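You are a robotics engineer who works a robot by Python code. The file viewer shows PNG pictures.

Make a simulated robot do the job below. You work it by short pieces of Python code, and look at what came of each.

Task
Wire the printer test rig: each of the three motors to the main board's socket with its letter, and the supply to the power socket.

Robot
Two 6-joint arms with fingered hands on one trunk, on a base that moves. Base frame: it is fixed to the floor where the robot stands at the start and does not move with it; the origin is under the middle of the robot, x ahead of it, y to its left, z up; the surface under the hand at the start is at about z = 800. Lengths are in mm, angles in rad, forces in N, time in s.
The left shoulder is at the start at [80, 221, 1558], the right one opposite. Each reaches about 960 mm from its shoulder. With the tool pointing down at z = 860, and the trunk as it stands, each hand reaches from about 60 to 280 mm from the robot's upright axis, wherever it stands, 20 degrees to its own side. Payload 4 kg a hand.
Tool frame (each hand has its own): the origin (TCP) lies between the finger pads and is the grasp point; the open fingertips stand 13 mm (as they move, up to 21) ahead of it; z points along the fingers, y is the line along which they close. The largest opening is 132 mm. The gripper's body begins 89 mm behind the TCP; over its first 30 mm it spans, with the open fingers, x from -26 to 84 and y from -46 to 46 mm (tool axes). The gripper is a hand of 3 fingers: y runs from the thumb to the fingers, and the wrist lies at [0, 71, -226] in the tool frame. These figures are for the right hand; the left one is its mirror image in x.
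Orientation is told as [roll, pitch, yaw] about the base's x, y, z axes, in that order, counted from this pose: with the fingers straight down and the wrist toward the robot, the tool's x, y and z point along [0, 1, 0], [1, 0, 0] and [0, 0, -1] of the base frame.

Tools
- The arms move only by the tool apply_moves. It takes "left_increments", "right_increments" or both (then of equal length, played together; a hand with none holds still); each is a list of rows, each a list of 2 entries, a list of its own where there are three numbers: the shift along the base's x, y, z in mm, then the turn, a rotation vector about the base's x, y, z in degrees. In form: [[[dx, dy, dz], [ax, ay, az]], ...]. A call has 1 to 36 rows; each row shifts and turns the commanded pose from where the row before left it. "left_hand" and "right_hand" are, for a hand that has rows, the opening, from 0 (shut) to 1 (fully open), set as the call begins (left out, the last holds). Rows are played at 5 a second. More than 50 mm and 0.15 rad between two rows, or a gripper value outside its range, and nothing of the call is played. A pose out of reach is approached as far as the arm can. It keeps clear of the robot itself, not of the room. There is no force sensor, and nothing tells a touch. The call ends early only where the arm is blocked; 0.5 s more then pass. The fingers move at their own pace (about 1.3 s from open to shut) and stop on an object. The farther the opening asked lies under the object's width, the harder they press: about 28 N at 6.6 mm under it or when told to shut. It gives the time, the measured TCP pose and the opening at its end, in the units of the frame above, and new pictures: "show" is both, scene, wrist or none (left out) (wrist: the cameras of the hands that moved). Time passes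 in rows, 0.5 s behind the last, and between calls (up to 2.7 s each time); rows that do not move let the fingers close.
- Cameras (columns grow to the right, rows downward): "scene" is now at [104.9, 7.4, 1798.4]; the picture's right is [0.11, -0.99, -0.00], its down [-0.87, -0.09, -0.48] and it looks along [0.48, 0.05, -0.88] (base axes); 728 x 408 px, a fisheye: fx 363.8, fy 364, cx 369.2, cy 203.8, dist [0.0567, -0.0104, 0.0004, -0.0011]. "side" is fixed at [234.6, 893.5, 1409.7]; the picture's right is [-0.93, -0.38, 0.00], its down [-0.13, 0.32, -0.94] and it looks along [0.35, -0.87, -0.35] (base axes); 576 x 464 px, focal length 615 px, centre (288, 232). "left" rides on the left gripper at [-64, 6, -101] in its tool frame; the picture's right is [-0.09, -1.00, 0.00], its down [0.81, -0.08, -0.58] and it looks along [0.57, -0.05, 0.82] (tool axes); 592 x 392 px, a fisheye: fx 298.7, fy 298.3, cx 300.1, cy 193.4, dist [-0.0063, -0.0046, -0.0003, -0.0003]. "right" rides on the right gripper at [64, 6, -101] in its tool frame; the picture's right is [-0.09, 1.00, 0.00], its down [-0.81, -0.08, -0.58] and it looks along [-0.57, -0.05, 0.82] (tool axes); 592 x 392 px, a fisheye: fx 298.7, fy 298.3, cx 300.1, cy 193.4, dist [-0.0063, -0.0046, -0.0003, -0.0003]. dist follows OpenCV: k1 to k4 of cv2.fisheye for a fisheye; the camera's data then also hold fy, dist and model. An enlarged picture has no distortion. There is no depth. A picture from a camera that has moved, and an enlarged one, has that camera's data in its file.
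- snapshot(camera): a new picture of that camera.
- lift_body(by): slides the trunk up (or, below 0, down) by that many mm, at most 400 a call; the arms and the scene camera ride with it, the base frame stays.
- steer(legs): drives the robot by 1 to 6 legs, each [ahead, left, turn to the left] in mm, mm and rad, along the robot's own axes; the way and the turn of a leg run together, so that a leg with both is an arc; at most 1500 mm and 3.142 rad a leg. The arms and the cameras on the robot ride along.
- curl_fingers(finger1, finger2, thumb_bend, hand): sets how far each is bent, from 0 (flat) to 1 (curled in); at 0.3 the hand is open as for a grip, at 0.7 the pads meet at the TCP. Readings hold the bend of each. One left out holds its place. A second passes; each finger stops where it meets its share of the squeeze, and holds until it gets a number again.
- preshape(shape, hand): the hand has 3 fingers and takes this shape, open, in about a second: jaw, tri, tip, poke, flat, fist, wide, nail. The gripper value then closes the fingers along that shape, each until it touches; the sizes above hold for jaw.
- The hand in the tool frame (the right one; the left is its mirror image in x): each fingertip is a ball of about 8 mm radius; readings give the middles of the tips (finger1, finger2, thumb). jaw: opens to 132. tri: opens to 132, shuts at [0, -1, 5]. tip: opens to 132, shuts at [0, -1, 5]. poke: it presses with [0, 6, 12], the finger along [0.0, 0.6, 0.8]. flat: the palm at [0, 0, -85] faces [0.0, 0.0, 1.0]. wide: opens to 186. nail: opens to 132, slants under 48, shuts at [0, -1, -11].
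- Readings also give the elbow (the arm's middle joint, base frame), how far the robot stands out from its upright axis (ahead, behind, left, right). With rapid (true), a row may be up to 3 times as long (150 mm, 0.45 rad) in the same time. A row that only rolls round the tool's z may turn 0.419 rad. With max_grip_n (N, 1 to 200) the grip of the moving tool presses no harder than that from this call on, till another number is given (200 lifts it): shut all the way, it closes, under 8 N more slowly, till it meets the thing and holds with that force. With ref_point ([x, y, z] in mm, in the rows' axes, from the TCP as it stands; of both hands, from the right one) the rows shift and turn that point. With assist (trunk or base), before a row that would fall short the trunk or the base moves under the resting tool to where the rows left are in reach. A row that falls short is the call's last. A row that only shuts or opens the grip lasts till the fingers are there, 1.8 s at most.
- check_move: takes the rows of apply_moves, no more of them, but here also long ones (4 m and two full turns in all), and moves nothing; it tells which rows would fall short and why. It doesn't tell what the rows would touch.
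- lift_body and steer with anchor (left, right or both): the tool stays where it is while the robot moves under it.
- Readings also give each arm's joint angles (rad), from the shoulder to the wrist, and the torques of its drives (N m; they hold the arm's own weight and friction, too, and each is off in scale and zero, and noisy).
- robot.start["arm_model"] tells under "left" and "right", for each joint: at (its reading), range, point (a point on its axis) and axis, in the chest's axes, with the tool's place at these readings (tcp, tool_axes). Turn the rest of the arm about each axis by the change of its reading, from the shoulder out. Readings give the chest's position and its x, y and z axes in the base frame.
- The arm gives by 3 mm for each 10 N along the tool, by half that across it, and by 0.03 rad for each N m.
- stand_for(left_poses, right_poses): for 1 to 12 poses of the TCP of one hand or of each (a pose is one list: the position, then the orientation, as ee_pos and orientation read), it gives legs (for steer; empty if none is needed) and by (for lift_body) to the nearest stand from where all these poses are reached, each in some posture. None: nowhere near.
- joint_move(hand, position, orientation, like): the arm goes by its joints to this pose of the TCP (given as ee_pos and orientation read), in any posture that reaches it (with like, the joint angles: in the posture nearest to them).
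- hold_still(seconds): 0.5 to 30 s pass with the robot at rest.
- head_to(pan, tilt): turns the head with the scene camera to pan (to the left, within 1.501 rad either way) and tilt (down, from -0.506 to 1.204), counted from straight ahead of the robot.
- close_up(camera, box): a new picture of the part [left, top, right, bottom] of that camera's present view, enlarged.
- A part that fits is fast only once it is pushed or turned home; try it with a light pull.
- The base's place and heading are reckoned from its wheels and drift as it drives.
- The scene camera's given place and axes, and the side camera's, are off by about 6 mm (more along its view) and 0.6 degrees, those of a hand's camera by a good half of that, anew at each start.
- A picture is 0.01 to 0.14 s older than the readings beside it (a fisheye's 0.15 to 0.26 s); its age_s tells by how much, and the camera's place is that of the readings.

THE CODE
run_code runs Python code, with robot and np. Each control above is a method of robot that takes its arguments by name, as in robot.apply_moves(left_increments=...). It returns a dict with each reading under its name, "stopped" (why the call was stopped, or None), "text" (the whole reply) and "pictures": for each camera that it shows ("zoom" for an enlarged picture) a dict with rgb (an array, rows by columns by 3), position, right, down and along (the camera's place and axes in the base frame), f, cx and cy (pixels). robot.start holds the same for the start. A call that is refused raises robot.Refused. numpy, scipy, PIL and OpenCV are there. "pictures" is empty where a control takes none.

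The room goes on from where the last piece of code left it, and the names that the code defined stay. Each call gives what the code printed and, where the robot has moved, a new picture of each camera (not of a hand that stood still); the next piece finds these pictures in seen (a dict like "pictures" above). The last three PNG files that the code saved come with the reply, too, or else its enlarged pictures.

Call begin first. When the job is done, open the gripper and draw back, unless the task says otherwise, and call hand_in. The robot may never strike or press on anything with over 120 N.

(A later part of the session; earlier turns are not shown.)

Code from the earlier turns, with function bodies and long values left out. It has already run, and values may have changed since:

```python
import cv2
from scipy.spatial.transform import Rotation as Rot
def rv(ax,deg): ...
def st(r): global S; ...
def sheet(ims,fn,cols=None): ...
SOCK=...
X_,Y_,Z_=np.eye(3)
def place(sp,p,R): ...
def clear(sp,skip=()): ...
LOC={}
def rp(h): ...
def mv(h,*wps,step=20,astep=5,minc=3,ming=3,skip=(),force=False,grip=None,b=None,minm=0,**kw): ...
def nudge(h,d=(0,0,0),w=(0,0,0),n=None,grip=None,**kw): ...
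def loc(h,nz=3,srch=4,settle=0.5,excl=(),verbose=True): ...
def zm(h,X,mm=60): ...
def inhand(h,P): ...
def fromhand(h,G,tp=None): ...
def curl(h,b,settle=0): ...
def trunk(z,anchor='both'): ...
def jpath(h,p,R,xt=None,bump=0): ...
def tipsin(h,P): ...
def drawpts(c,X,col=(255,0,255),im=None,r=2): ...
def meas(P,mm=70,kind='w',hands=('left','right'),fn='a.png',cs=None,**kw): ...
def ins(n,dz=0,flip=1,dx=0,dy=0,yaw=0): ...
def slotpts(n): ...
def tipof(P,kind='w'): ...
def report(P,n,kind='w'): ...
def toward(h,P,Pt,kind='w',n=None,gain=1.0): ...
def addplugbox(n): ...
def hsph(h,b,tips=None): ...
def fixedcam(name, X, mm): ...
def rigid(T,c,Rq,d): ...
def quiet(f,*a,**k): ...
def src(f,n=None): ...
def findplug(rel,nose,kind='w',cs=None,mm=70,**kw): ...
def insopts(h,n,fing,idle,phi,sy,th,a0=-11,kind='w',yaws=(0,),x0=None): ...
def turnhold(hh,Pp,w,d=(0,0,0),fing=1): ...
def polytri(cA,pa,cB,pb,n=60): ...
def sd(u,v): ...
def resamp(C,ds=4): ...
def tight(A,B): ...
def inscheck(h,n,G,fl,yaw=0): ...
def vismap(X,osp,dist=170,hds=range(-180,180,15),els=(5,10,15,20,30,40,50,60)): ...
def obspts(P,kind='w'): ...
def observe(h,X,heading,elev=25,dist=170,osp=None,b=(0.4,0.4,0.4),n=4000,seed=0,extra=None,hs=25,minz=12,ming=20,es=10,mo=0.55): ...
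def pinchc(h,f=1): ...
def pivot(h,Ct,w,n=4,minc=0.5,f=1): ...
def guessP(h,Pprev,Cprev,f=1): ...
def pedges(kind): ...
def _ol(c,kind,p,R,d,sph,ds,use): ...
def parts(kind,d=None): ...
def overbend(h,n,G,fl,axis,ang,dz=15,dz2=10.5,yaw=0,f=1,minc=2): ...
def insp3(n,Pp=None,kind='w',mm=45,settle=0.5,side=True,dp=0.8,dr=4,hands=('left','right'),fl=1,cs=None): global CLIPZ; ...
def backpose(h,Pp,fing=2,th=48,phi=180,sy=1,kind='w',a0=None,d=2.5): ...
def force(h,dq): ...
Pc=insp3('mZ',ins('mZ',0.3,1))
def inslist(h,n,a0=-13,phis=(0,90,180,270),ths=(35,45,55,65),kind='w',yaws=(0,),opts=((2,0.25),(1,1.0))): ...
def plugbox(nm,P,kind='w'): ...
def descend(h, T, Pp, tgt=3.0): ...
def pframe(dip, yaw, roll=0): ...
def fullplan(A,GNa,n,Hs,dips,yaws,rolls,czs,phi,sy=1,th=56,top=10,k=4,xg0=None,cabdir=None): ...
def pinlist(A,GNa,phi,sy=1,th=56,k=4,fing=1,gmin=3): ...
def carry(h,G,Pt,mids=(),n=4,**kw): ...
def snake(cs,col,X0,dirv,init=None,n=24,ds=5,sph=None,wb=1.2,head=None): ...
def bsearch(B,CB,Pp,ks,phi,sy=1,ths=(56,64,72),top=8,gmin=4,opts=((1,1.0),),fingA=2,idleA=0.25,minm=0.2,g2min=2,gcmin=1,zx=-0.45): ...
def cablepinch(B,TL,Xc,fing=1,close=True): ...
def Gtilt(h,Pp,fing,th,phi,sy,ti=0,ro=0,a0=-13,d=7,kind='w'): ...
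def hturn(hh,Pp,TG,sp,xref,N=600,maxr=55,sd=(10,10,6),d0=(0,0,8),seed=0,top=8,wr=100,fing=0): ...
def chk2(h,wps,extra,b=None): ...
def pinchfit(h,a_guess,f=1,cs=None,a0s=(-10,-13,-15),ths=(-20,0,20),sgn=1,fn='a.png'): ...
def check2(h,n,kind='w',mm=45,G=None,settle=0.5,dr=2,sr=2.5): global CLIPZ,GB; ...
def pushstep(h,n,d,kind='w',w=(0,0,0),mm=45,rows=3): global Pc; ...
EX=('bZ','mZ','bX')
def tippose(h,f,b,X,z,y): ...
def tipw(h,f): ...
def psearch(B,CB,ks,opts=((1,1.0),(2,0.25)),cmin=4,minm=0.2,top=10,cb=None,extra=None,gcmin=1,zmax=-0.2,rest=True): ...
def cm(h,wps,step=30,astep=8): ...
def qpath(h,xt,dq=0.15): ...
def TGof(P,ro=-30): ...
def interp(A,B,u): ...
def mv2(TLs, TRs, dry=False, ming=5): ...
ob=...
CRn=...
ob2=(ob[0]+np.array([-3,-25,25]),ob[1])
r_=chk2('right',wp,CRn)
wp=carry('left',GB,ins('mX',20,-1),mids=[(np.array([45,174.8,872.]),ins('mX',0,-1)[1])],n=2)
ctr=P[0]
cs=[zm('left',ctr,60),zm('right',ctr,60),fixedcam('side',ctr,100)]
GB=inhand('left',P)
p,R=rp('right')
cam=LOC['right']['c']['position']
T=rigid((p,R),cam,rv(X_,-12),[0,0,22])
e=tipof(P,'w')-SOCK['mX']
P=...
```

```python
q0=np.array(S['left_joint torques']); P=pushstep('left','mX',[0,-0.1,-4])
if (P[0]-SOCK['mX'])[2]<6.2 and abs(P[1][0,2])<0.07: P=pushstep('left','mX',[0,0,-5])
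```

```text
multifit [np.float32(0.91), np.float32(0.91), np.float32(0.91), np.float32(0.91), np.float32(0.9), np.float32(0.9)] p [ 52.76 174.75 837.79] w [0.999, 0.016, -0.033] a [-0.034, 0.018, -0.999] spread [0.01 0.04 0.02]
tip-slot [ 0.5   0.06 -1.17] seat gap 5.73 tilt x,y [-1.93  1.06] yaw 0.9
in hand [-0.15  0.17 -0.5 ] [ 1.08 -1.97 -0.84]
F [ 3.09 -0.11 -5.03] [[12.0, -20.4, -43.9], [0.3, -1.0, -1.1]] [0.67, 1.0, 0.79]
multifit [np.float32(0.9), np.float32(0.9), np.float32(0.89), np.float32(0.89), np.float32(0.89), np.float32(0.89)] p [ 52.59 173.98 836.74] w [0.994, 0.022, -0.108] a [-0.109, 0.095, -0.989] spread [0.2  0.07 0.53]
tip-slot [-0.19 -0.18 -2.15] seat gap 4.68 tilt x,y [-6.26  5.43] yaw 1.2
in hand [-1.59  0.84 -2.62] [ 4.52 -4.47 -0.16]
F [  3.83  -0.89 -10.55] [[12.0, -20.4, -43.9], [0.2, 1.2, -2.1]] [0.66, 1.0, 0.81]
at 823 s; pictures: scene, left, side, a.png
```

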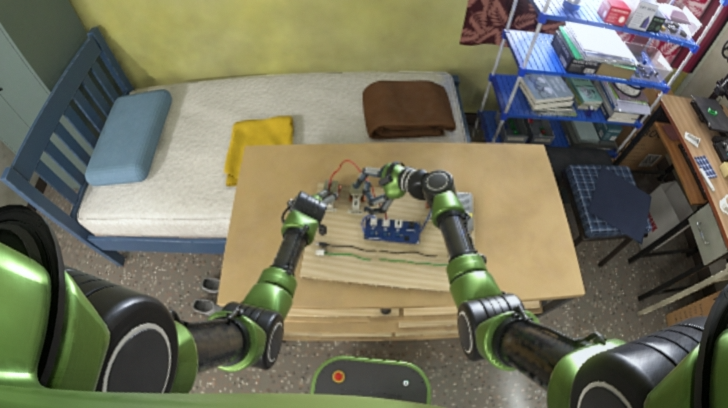

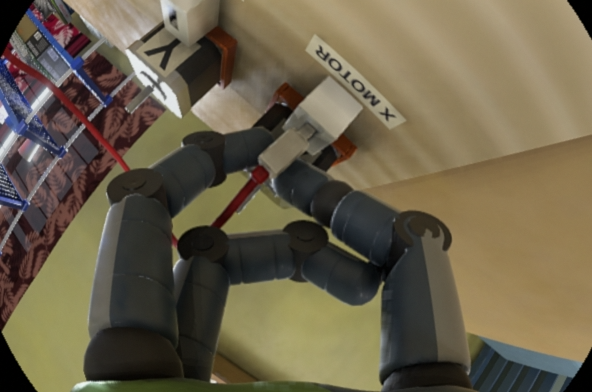

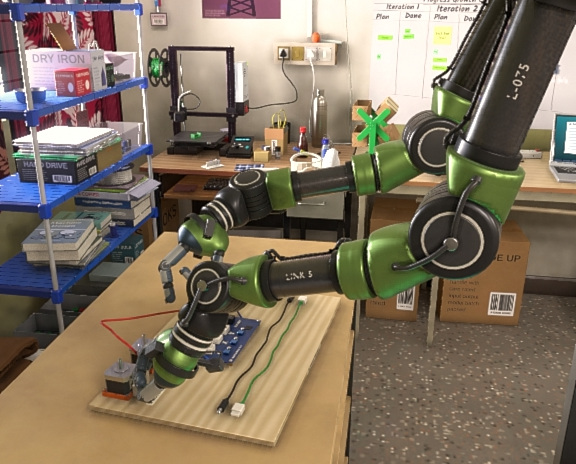

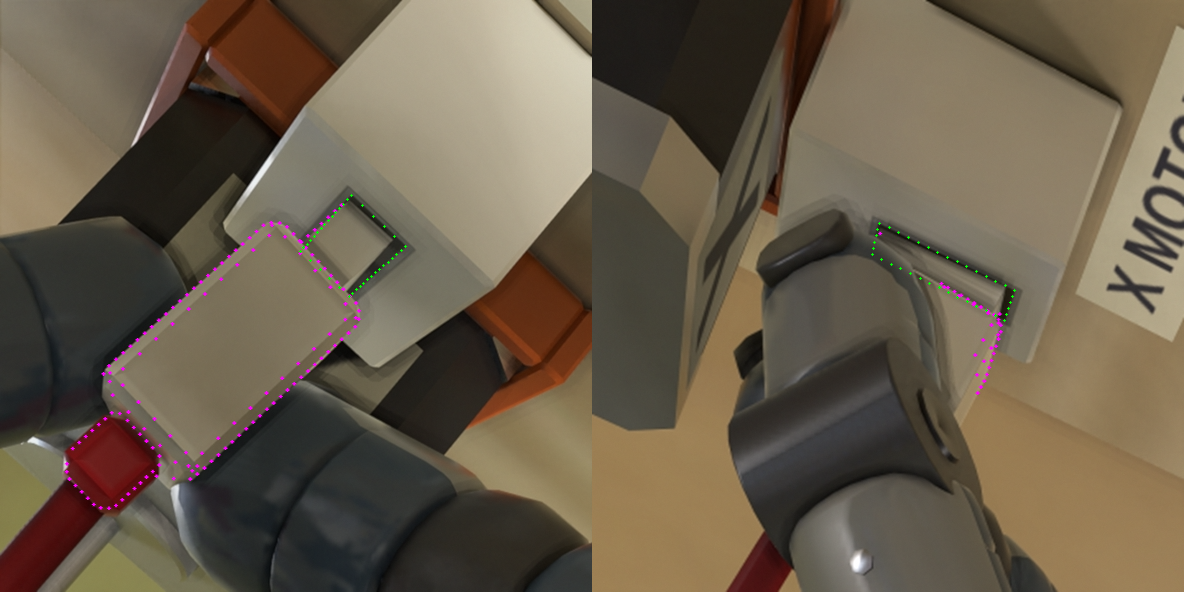

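```python
P=pushstep('left','mX',[-3,2.5,0.5])
```

```text
multifit [np.float32(0.9), np.float32(0.9), np.float32(0.9), np.float32(0.9), np.float32(0.9), np.float32(0.9)] p [ 52.28 174.46 836.71] w [0.996, 0.053, -0.066] a [-0.07, 0.061, -0.996] spread [0.01 0.   0.  ]
tip-slot [-0.23  0.06 -2.23] seat gap 4.65 tilt x,y [-3.99  3.47] yaw 3.1
in hand [0.66 0.25 0.46] [-1.92  2.1  -1.99]
F [  1.03   0.45 -10.46] [[12.0, -20.4, -43.9], [0.2, 1.2, -2.1]] [0.66, 1.0, 0.81]
at 825 s; pictures: scene, side, a.png
```

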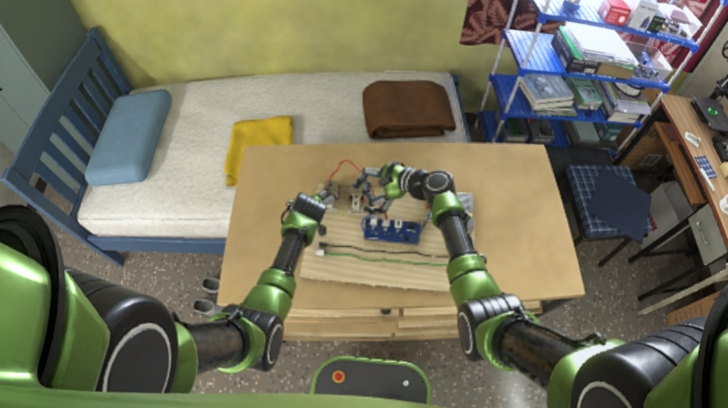

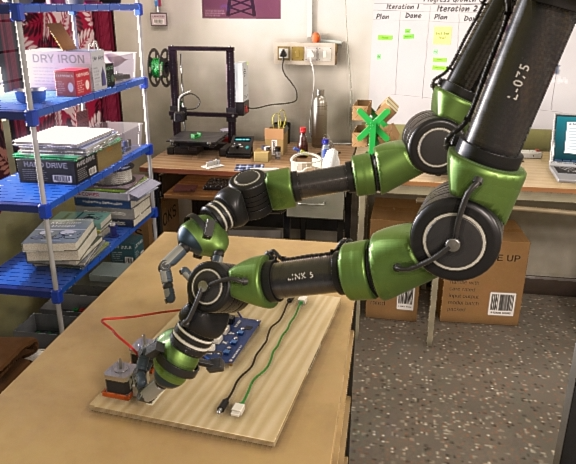

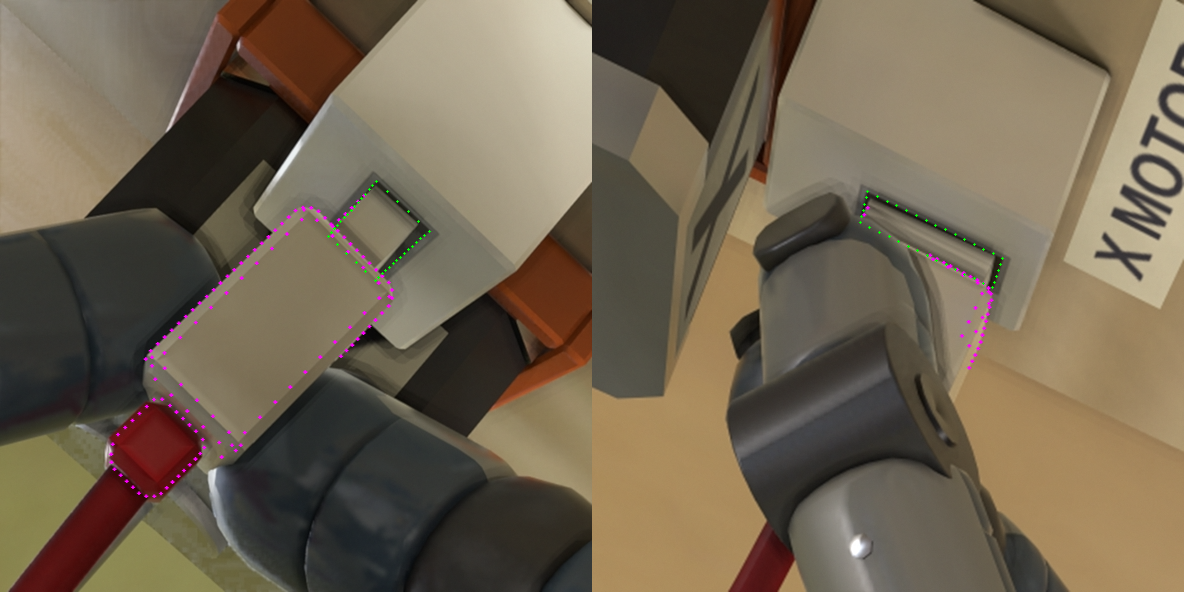

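```python
P=pushstep('left','mX',[-3.5,3,0],w=[-2,0,-2])
```

```text
multifit [np.float32(0.87), np.float32(0.87), np.float32(0.87), np.float32(0.87), np.float32(0.87), np.float32(0.87)] p [ 51.4  175.49 836.95] w [0.996, 0.053, 0.077] a [0.081, -0.082, -0.993] spread [0.   0.02 0.1 ]
tip-slot [-0.06  0.11 -1.97] seat gap 4.89 tilt x,y [ 4.64 -4.67] yaw 3.0
in hand [1.7  1.47 0.5 ] [-6.52  8.32 -1.68]
F [-5.08  2.61 -5.3 ] [[12.0, -20.4, -43.9], [0.3, -0.3, -1.7]] [0.65, 1.0, 0.8]
at 826 s; pictures: scene, side, a.png
```

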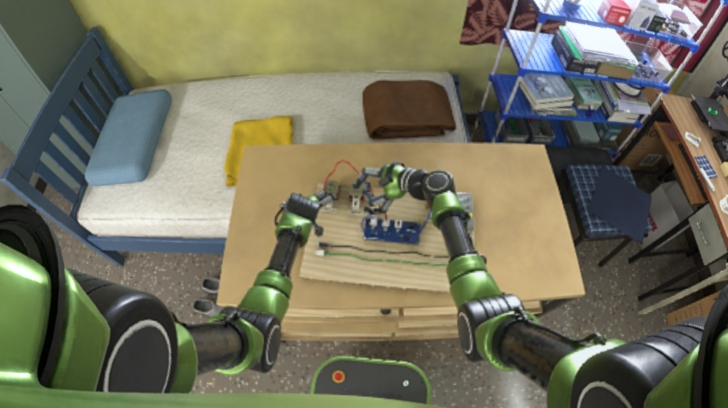

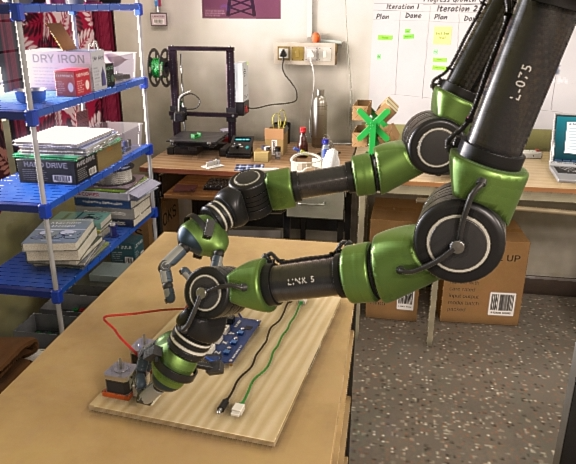

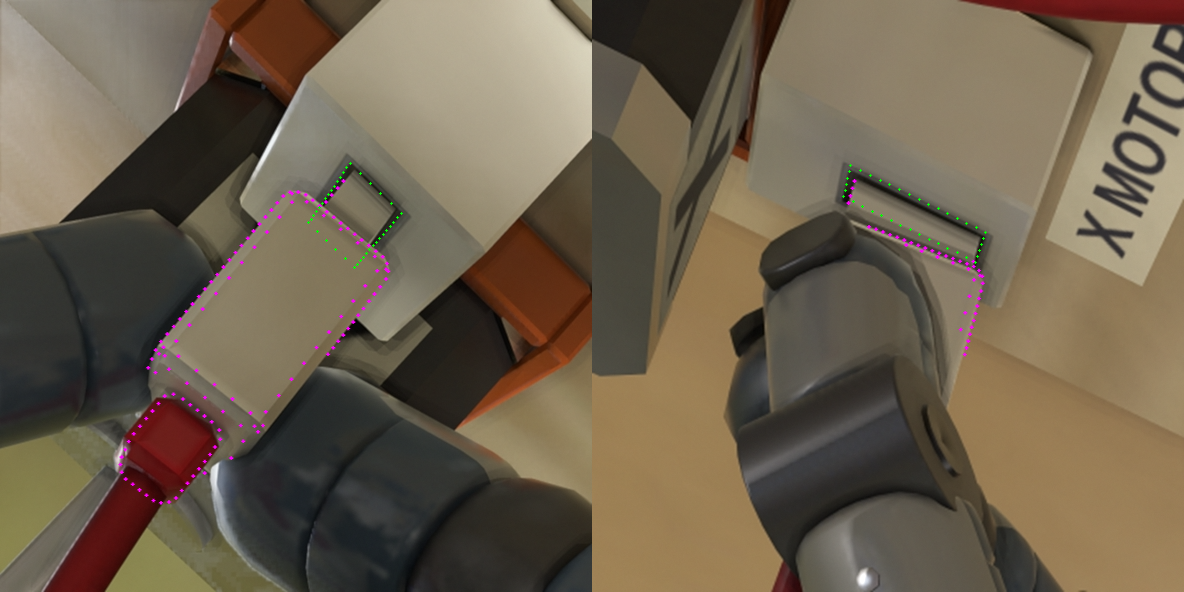

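```python
def pushrot(h,n,d,w,kind='w',Pp=None):
    p,R=rp(h); T=rigid((p,R),Pc[0]+[0,0,12],Rot.from_rotvec(w,degrees=True).as_matrix(),d); return pushstep(h,n,T[0]-p,kind=kind,w=w)
P=pushrot('left','mX',[0.3,-0.3,-4.5],[0,0,-3]); print(tipsin('left',P))
```

```text
multifit [np.float32(0.87), np.float32(0.87), np.float32(0.87), np.float32(0.87), np.float32(0.87), np.float32(0.87)] p [ 51.5  175.46 835.74] w [1.0, 0.016, 0.024] a [0.026, -0.089, -0.996] spread [0.   0.   0.01]
tip-slot [-0.35  0.03 -3.19] seat gap 3.68 tilt x,y [ 1.48 -5.11] yaw 0.9
in hand [-0.07  0.86 -0.7 ] [ 0.14 -3.14 -0.89]
F [  1.14  -0.47 -15.88] [[12.0, -20.4, -43.9], [-0.2, 0.7, -1.7]] [0.65, 1.0, 0.8]
[[  2.02   9.84 -12.52]
 [-19.51 -47.43 -35.9 ]
 [  4.45 -11.94 -12.74]]
at 828 s; pictures: scene, side, a.png
```

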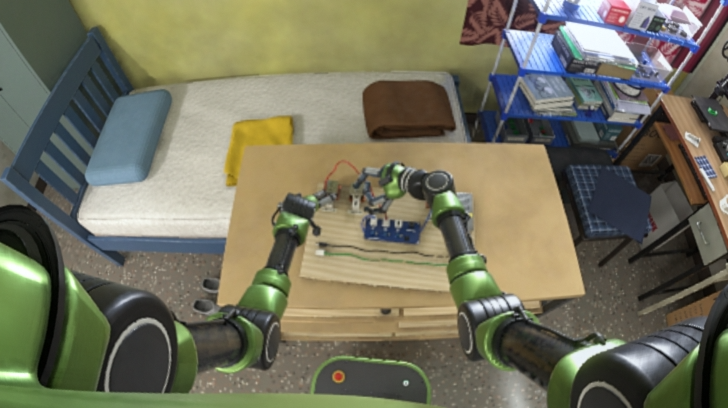

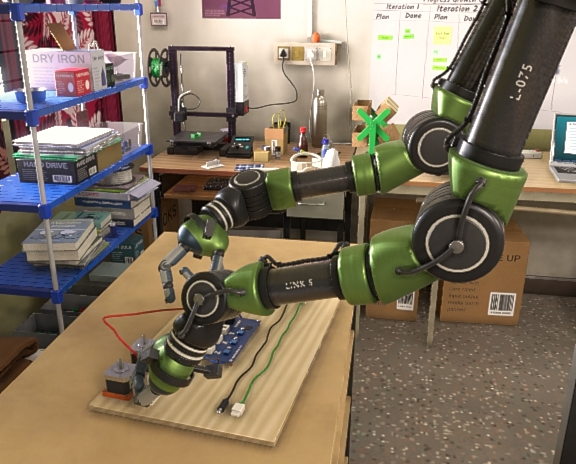

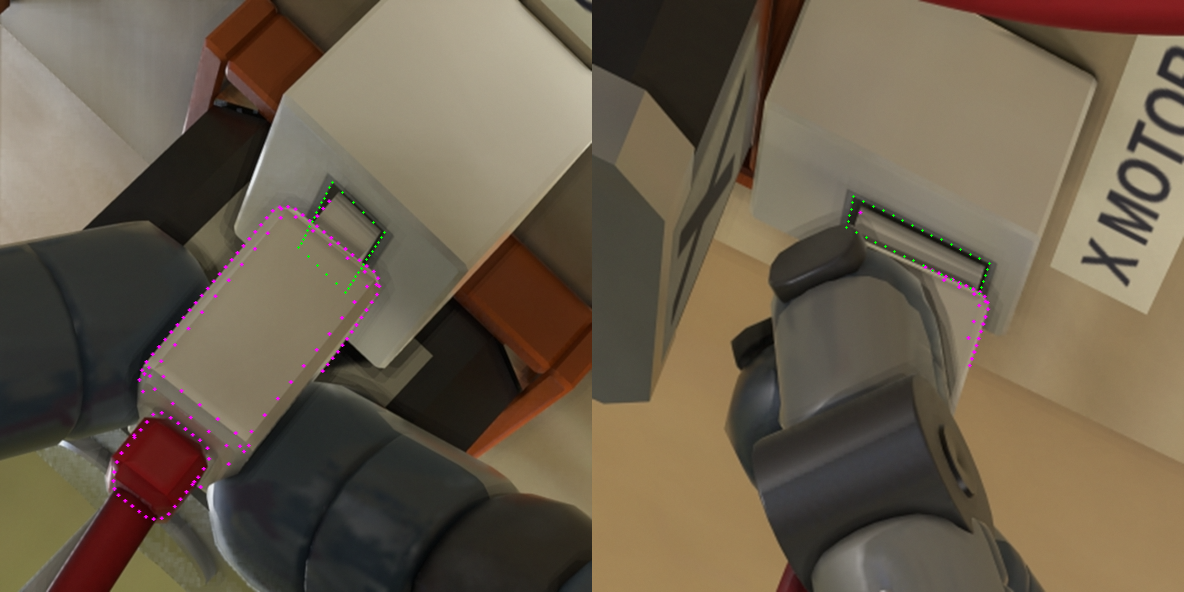

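```python
P=pushstep('left','mX',[0.3,-2,-0.5]); print(tipsin('left',P))
```

```text
multifit [np.float32(0.87), np.float32(0.87), np.float32(0.87), np.float32(0.87), np.float32(0.87), np.float32(0.87)] p [ 51.49 175.25 835.65] w [1.0, 0.01, 0.027] a [0.027, -0.065, -0.997] spread [0.   0.   0.01]
tip-slot [-0.34 -0.02 -3.3 ] seat gap 3.59 tilt x,y [ 1.56 -3.74] yaw 0.6
in hand [-0.29 -0.43 -0.17] [1.16 0.09 0.35]
F [  2.64  -2.29 -18.38] [[12.0, -20.4, -43.9], [-0.2, 0.7, -1.7]] [0.65, 1.0, 0.8]
[[  2.39  10.01 -12.55]
 [-19.46 -47.59 -34.8 ]
 [  4.69 -11.79 -12.33]]
at 829 s; pictures: scene, side, a.png
```

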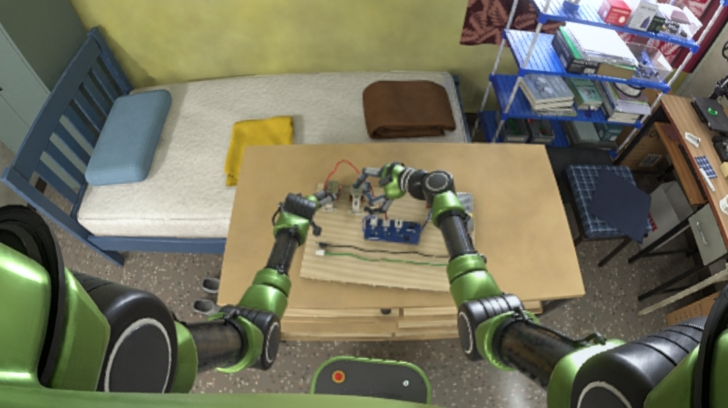

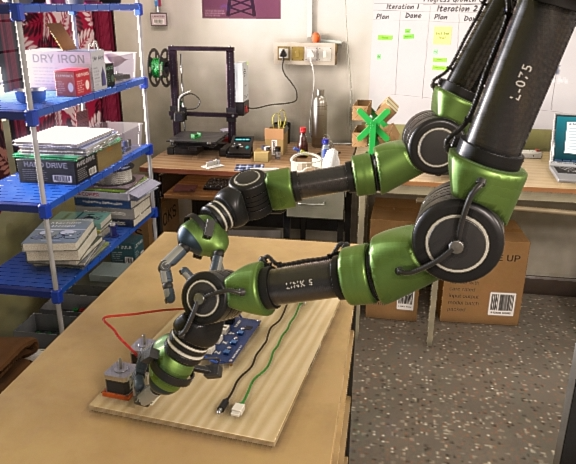

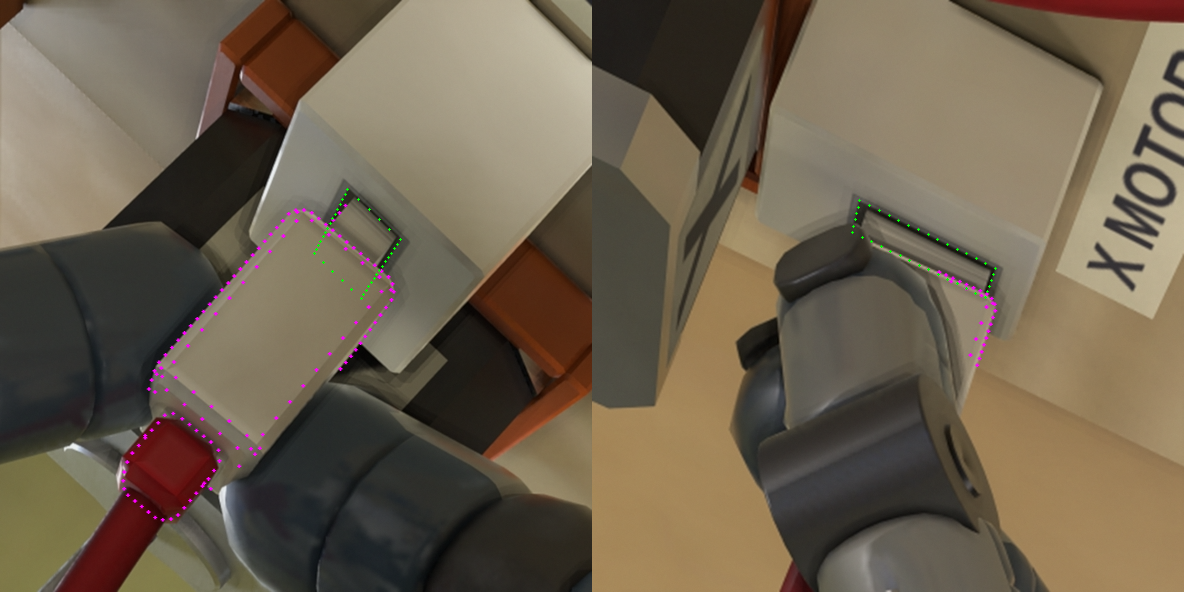

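```python
P=pushstep('left','mX',[0.3,-1.8,0.3]); print(tipsin('left',P))
```

```text
multifit [np.float32(0.89), np.float32(0.89), np.float32(0.89), np.float32(0.89), np.float32(0.89), np.float32(0.89)] p [ 51.66 174.83 835.35] w [1.0, -0.0, 0.007] a [0.007, -0.01, -1.0] spread [0.01 0.01 0.  ]
tip-slot [-0.32 -0.05 -3.61] seat gap 3.29 tilt x,y [ 0.42 -0.57] yaw -0.0
in hand [-0.33 -0.8  -0.03] [ 3.11 -1.2   0.53]
F [  1.57  -6.34 -16.54] [[12.0, -20.4, -43.9], [-0.2, 0.7, -1.7]] [0.65, 1.0, 0.8]
[[  2.55  10.09 -13.14]
 [-20.27 -48.42 -31.77]
 [  4.66 -11.68 -11.78]]
at 830 s; pictures: scene, side, a.png
```

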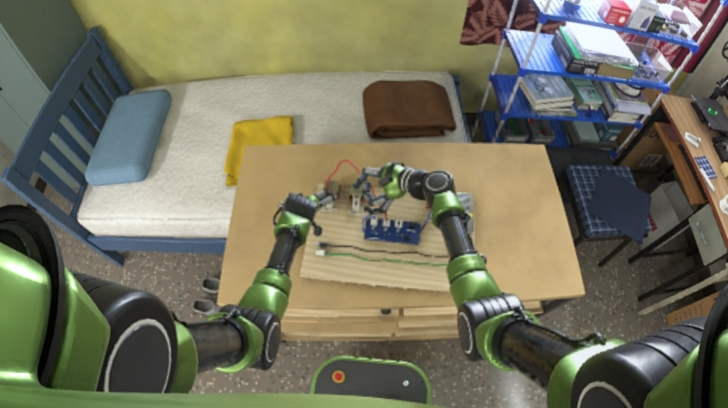

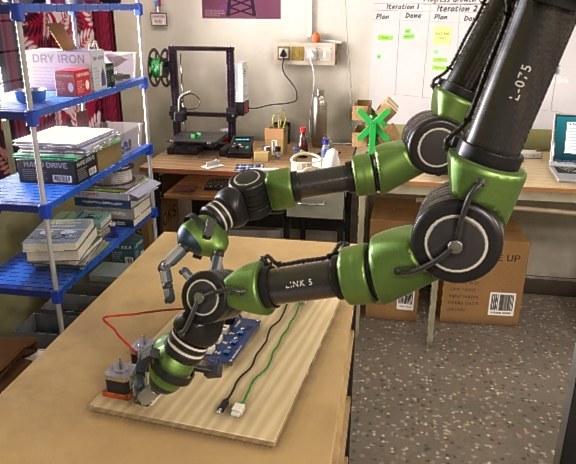

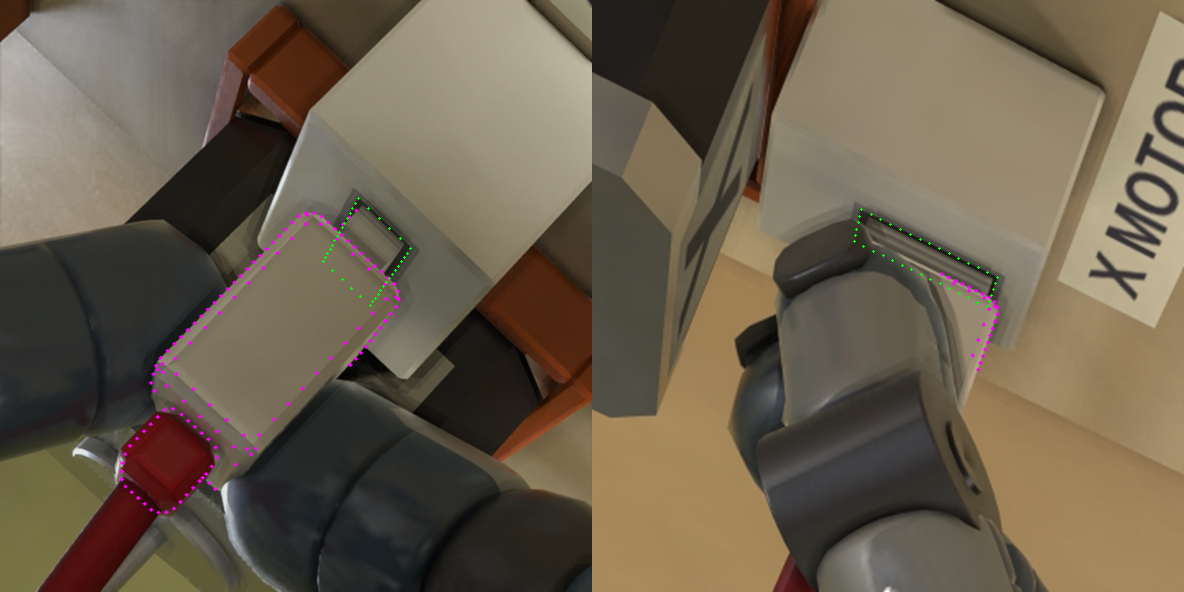

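```python
T=rp('left'); sp0=hsph('left',S['left_bend'],S['left_fingertips']); sp=place(sp0,*T); c=[clear(s[None]) for s in sp]; o=np.argsort([x[0] for x in c])[:6]
for i in o: print(i,c[i],sp[i],sp0[i,:3])
print(S['left_fingertips'])
cs=[fixedcam('side',SOCK['mX']+[-20,0,15],130),zm('right',SOCK['mX']+[-20,0,15],130),zm('left',SOCK['mX']+[-10,0,10],130)]
sheet([c_['rgb'] for c_ in cs],'a.png',3)
```

```text
74 (6.0, 'mX') [ 56.23 186.63 847.05   9.1 ] [ 0.   0.7 -1.7]
90 (6.3, 'mX') [ 61.58 182.92 840.72   2.3 ] [-1.5   0.62  7.25]
91 (6.6, 'mXm') [ 63.63 184.48 842.25   2.3 ] [1.5  0.62 7.25]
73 (7.0, 'mX') [ 53.2  190.77 846.89   9.22] [ 0.   -3.1  -5.15]
24 (8.5, 'mX') [ 54.11 164.87 848.61   8.  ] [-12.   18.4   3.1]
72 (8.8, 'mX') [ 50.17 194.91 846.73   9.35] [ 0.   -6.91 -8.59]
[[-11.6, 18.4, 3.1], [12.0, -20.4, -43.9], [-0.2, 0.7, -1.7]]
side off [1.2 2.5 0. ] 3 [0.15 0.13 0.  ]
at 830 s; pictures: a.png
```

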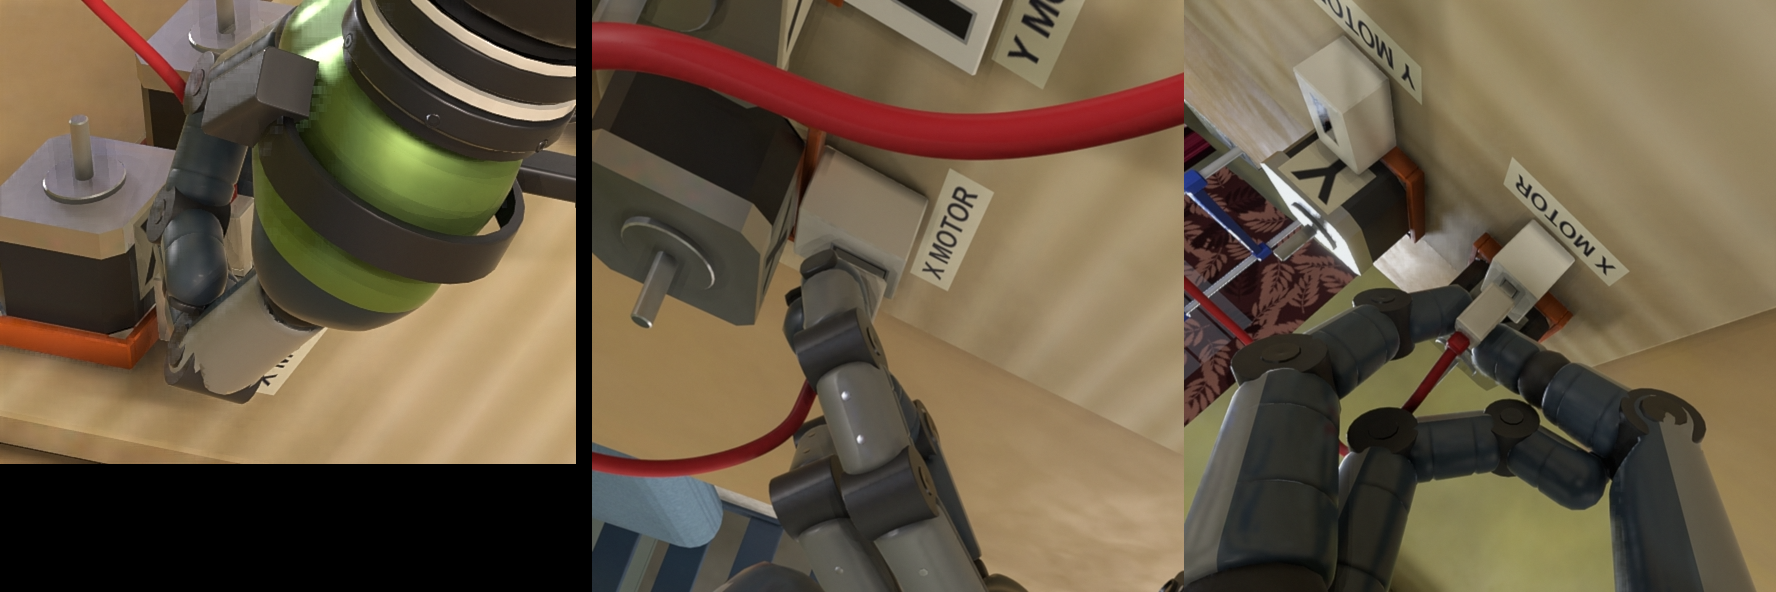

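```python
for d in ([-1.5,0.3,-1],[2.5,0,-0.7],[-2.5,0,-0.7],[1.2,0,-0.6]):
    nudge('left',d,n=2)
P=pushstep('left','mX',[0,0,0],rows=1); print(tipsin('left',P))
```

```text
multifit [np.float32(0.88), np.float32(0.88), np.float32(0.88), np.float32(0.88), np.float32(0.88), np.float32(0.88)] p [ 51.79 174.86 834.81] w [1.0, 0.005, -0.018] a [-0.018, -0.006, -1.0] spread [0.   0.   0.01]
tip-slot [-0.36  0.   -4.16] seat gap 2.74 tilt x,y [-1.04 -0.35] yaw 0.3
in hand [-0.18  0.2  -0.69] [ 0.32 -1.52 -0.34]
F [  3.8   -4.44 -21.74] [[12.0, -20.4, -43.9], [-0.2, 0.7, -1.7]] [0.65, 1.0, 0.81]
[[  2.33   9.83 -12.57]
 [-20.61 -48.91 -30.26]
 [  4.61 -11.92 -11.15]]
at 834 s; pictures: scene, side, a.png
```

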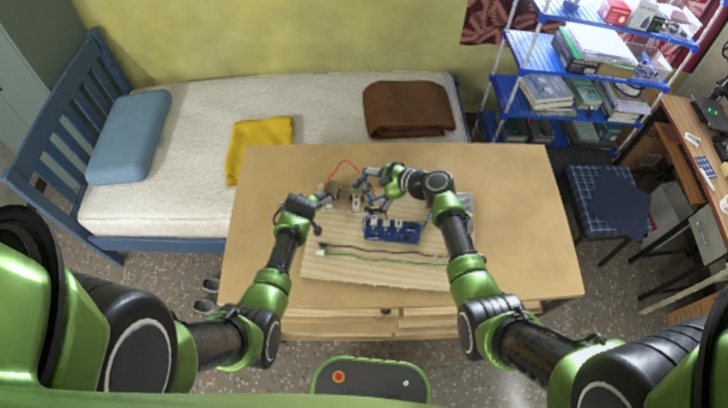

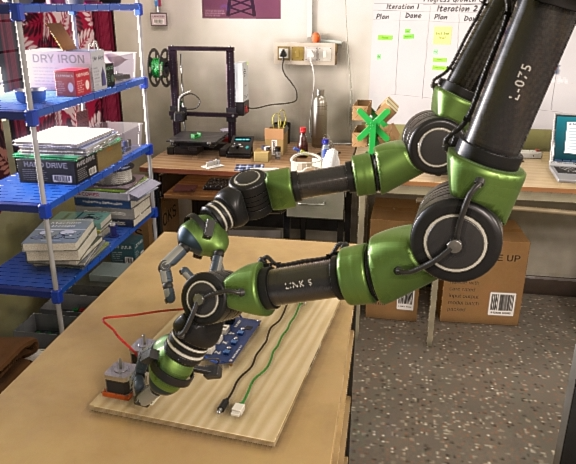

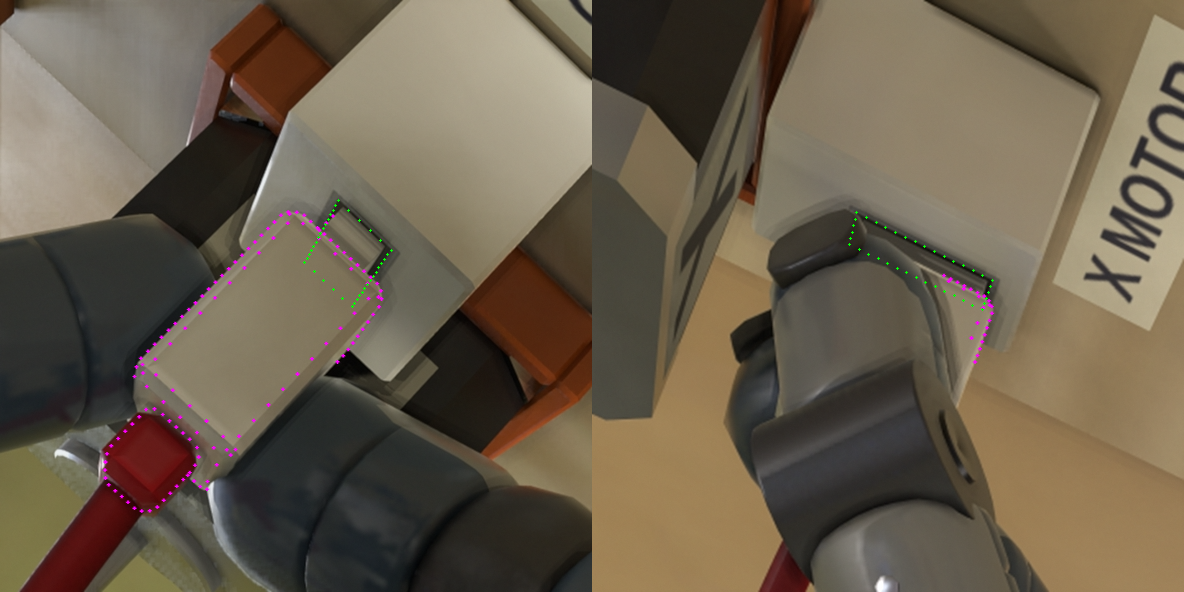

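```python
P=pushstep('left','mX',[-0.6,0.3,-3.5],rows=2); print(tipsin('left',P))
```

```text
multifit [np.float32(0.87), np.float32(0.87), np.float32(0.87), np.float32(0.87), np.float32(0.87), np.float32(0.87)] p [ 51.46 174.83 831.53] w [1.0, 0.008, -0.009] a [-0.009, -0.012, -1.0] spread [0. 0. 0.]
tip-slot [-0.63 -0.07 -7.44] seat gap -0.54 tilt x,y [-0.5  -0.67] yaw 0.5
in hand [ 0.03  0.16 -0.14] [-0.32  0.51 -0.19]
F [  3.2   -3.02 -22.25] [[12.0, -20.4, -43.9], [-0.2, 0.7, -1.7]] [0.65, 1.0, 0.81]
[[  2.39   9.75 -12.35]
 [-20.2  -48.97 -30.57]
 [  4.72 -12.   -11.03]]
at 835 s; pictures: scene, left, side, a.png
```

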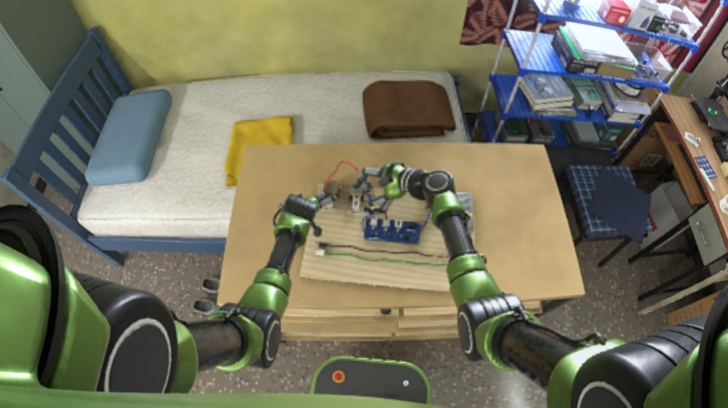

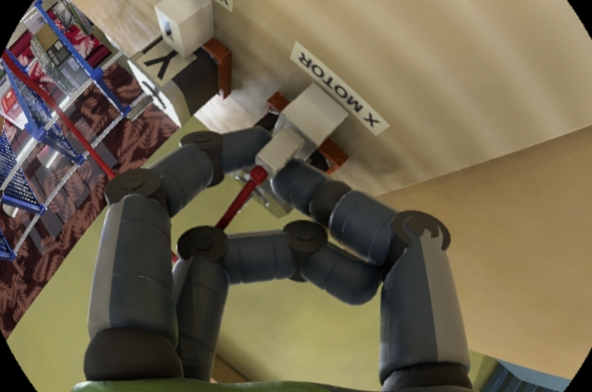

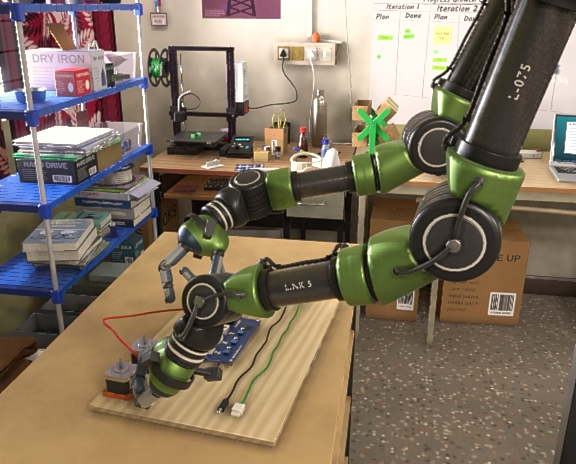

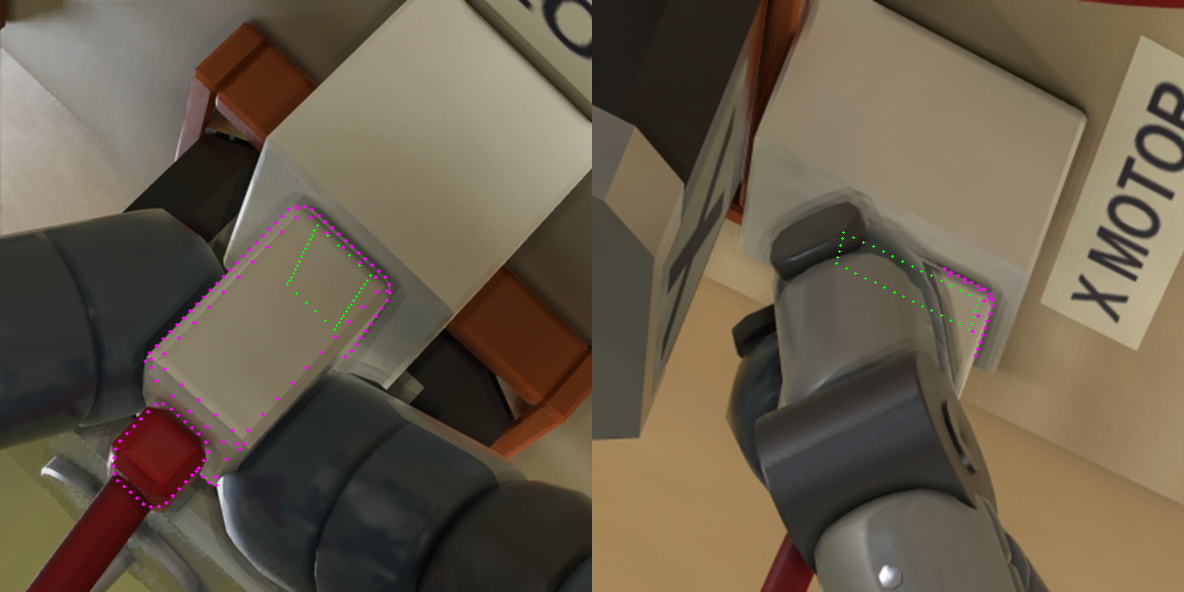

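```python
nudge('left',[0,0.5,6],n=3); print(force('left',np.array(S['left_joint torques'])-q0))
for i in range(4):
    nudge('left',[0,0,2],n=2); F=force('left',np.array(S['left_joint torques'])-q0); print(F)
    if F[2]>2.5: break
P=check2('left','mX',dr=4,sr=5,G=inhand('left',P))
nudge('left',[0,0,-3],n=2); print(S['left_bend'],S['left_fingertips'])
bb=S['left_bend']; curl('left',[bb[0]-0.05,None,min(bb[2]-0.07,0.70)],0.5)
loc('left',excl=EX+('mX',),verbose=False); print(tipsin('left',P))
p,R=rp('left'); wp=[(p-R[:,2]*8+[0,0,2],R),(p-R[:,2]*40+[0,0,8],R)]; mv('left',*wp,step=5,minc=0)
EX=('bZ','mZ','bX','mX'); Q=insp3('mX',fl=-1)
```

```text
[-5.2  -2.11 -4.97]
[-3.83 -1.74 -2.46]
[-8.06 -1.81  4.98]
multifit [np.float32(0.9), np.float32(0.89), np.float32(0.89), np.float32(0.89), np.float32(0.89), np.float32(0.89)] p [ 50.49 174.98 831.16] w [0.994, -0.003, -0.111] a [-0.111, 0.006, -0.994] spread [0.35 0.01 0.24]
tip-slot [-2.29  0.21 -7.76] seat gap -0.9 tilt x,y [-6.35  0.37] yaw -0.2
in hand [-1.58  0.31  1.6 ] [ 1.08 -5.78  0.77]
[0.65, 1.0, 0.79] [[-12.3, 16.7, 2.8], [12.0, -20.4, -43.9], [-0.2, 0.3, -2.2]]
curl left [0.6, 1.0, 0.69] [[-12.7, 24.9, 4.4], [12.0, -20.4, -43.9], [-0.2, -15.4, 6.8]]
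[[  0.15  15.79 -14.93]
 [-26.64 -48.82 -27.43]
 [  3.75 -17.14  -1.88]]
mv left margin 0.866 clear (1.2, 'mX') gap 65.2 err [-0.19 -0.81  1.64] 0.1
no landmarks side
side off [1.2 2.5 0. ] 0 
multifit [np.float32(0.83), np.float32(0.83), np.float32(0.83), np.float32(0.83), np.float32(0.83), np.float32(0.83)] p [ 51.53 175.03 831.73] w [1.0, 0.007, -0.002] a [-0.002, -0.034, -0.999] spread [0.   0.   0.01]
tip-slot [-0.51 -0.02 -7.23] seat gap -0.33 tilt x,y [-0.11 -1.96] yaw 0.4
at 843 s; pictures: scene, left, side, a.png
```

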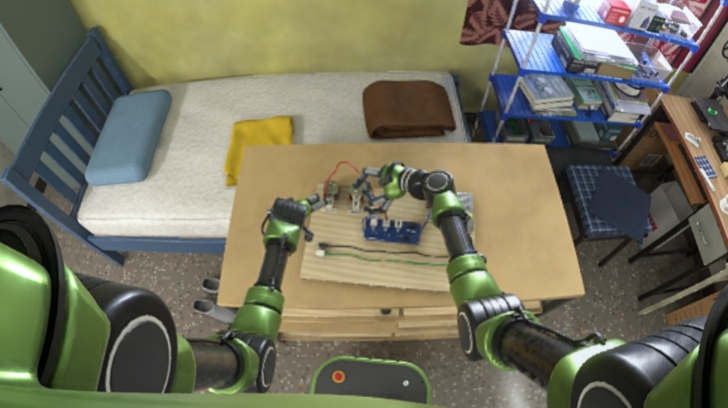

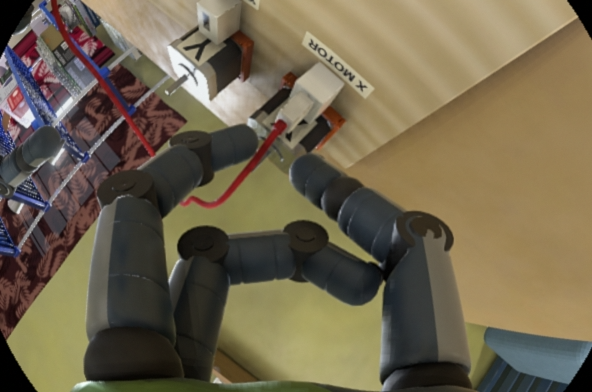

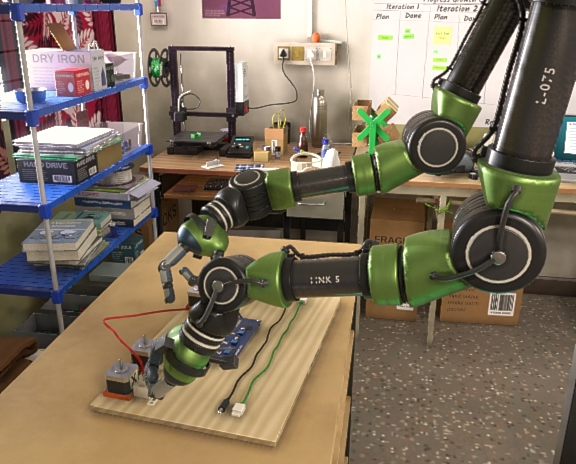

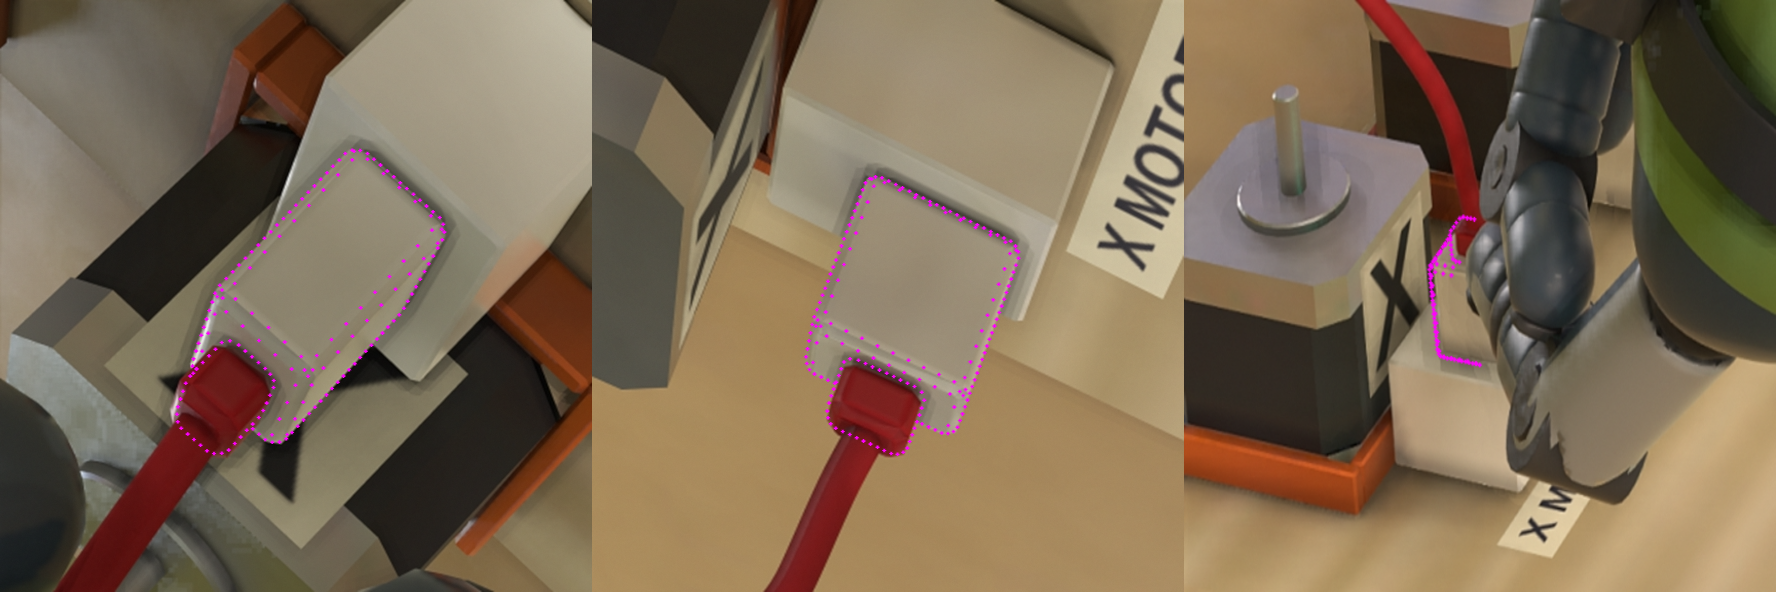

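```python
addplugbox('mX')
p,R=rp('left'); mv('left',(p+[-30,15,40],R),(p+[-60,60,110],R),step=20)
p,R=rp('right'); wp=[(p+[-10,-5,45],R),(p+[-70,-60,70],R)]; print(chk2('right',wp,CRn)); mv('right',*wp,step=20)
trunk(1580)
loc('left',excl=EX); loc('right',settle=0,excl=EX); print(S['left_joint angles'],S['right_joint angles'])
Xv=np.array([50,90,870.]); cs=[fixedcam('scene',Xv,330),fixedcam('side',Xv,330),zm('left',Xv,300),zm('right',Xv,300)]
sheet([cv2.resize(c_['rgb'],None,fx=592/c_['rgb'].shape[1],fy=592/c_['rgb'].shape[1]) for c_ in cs],'a.png',2)
```

```text
mv left margin 0.678 clear (26.8, 'relmX') gap 74.0 err [-1.48 -0.18 -1.19] 0.2
(0.358, (60.0, 'loopZ'), 38.8, array([-0.12,  0.03,  1.61,  1.09, -0.96,  2.64]))
mv right margin 0.358 clear (60.0, 'loopZ') gap 143.7 err [-2.46 -1.25  2.72] 0.4
trunk [-568.38   -5.17 1578.09    0.23]
loc left [-34.98 259.35 983.37] off [0. 0. 0.] sd [1. 1. 1.] vs read [ 0.26 -0.54  0.28] n 0 res 0.0
loc right [ -56.72    9.43 1010.46] off [-0.6   0.29 -0.1 ] sd [0.18 0.74 0.62] vs read [ 1.03 -0.81 -0.03] n 6 res 0.21
[0.201, -0.178, 0.0, 1.759, -0.176, -1.077, -1.107] [-0.126, 0.024, 0.0, 1.496, 1.178, -0.906, 2.494]
scene off [10.26 -3.01  0.  ] 8 [0.96 0.27 0.  ]
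side off [1.76 3.07 0.  ] 8 [0.36 0.37 0.  ]
at 849 s; pictures: scene, right, left, side, a.png
```

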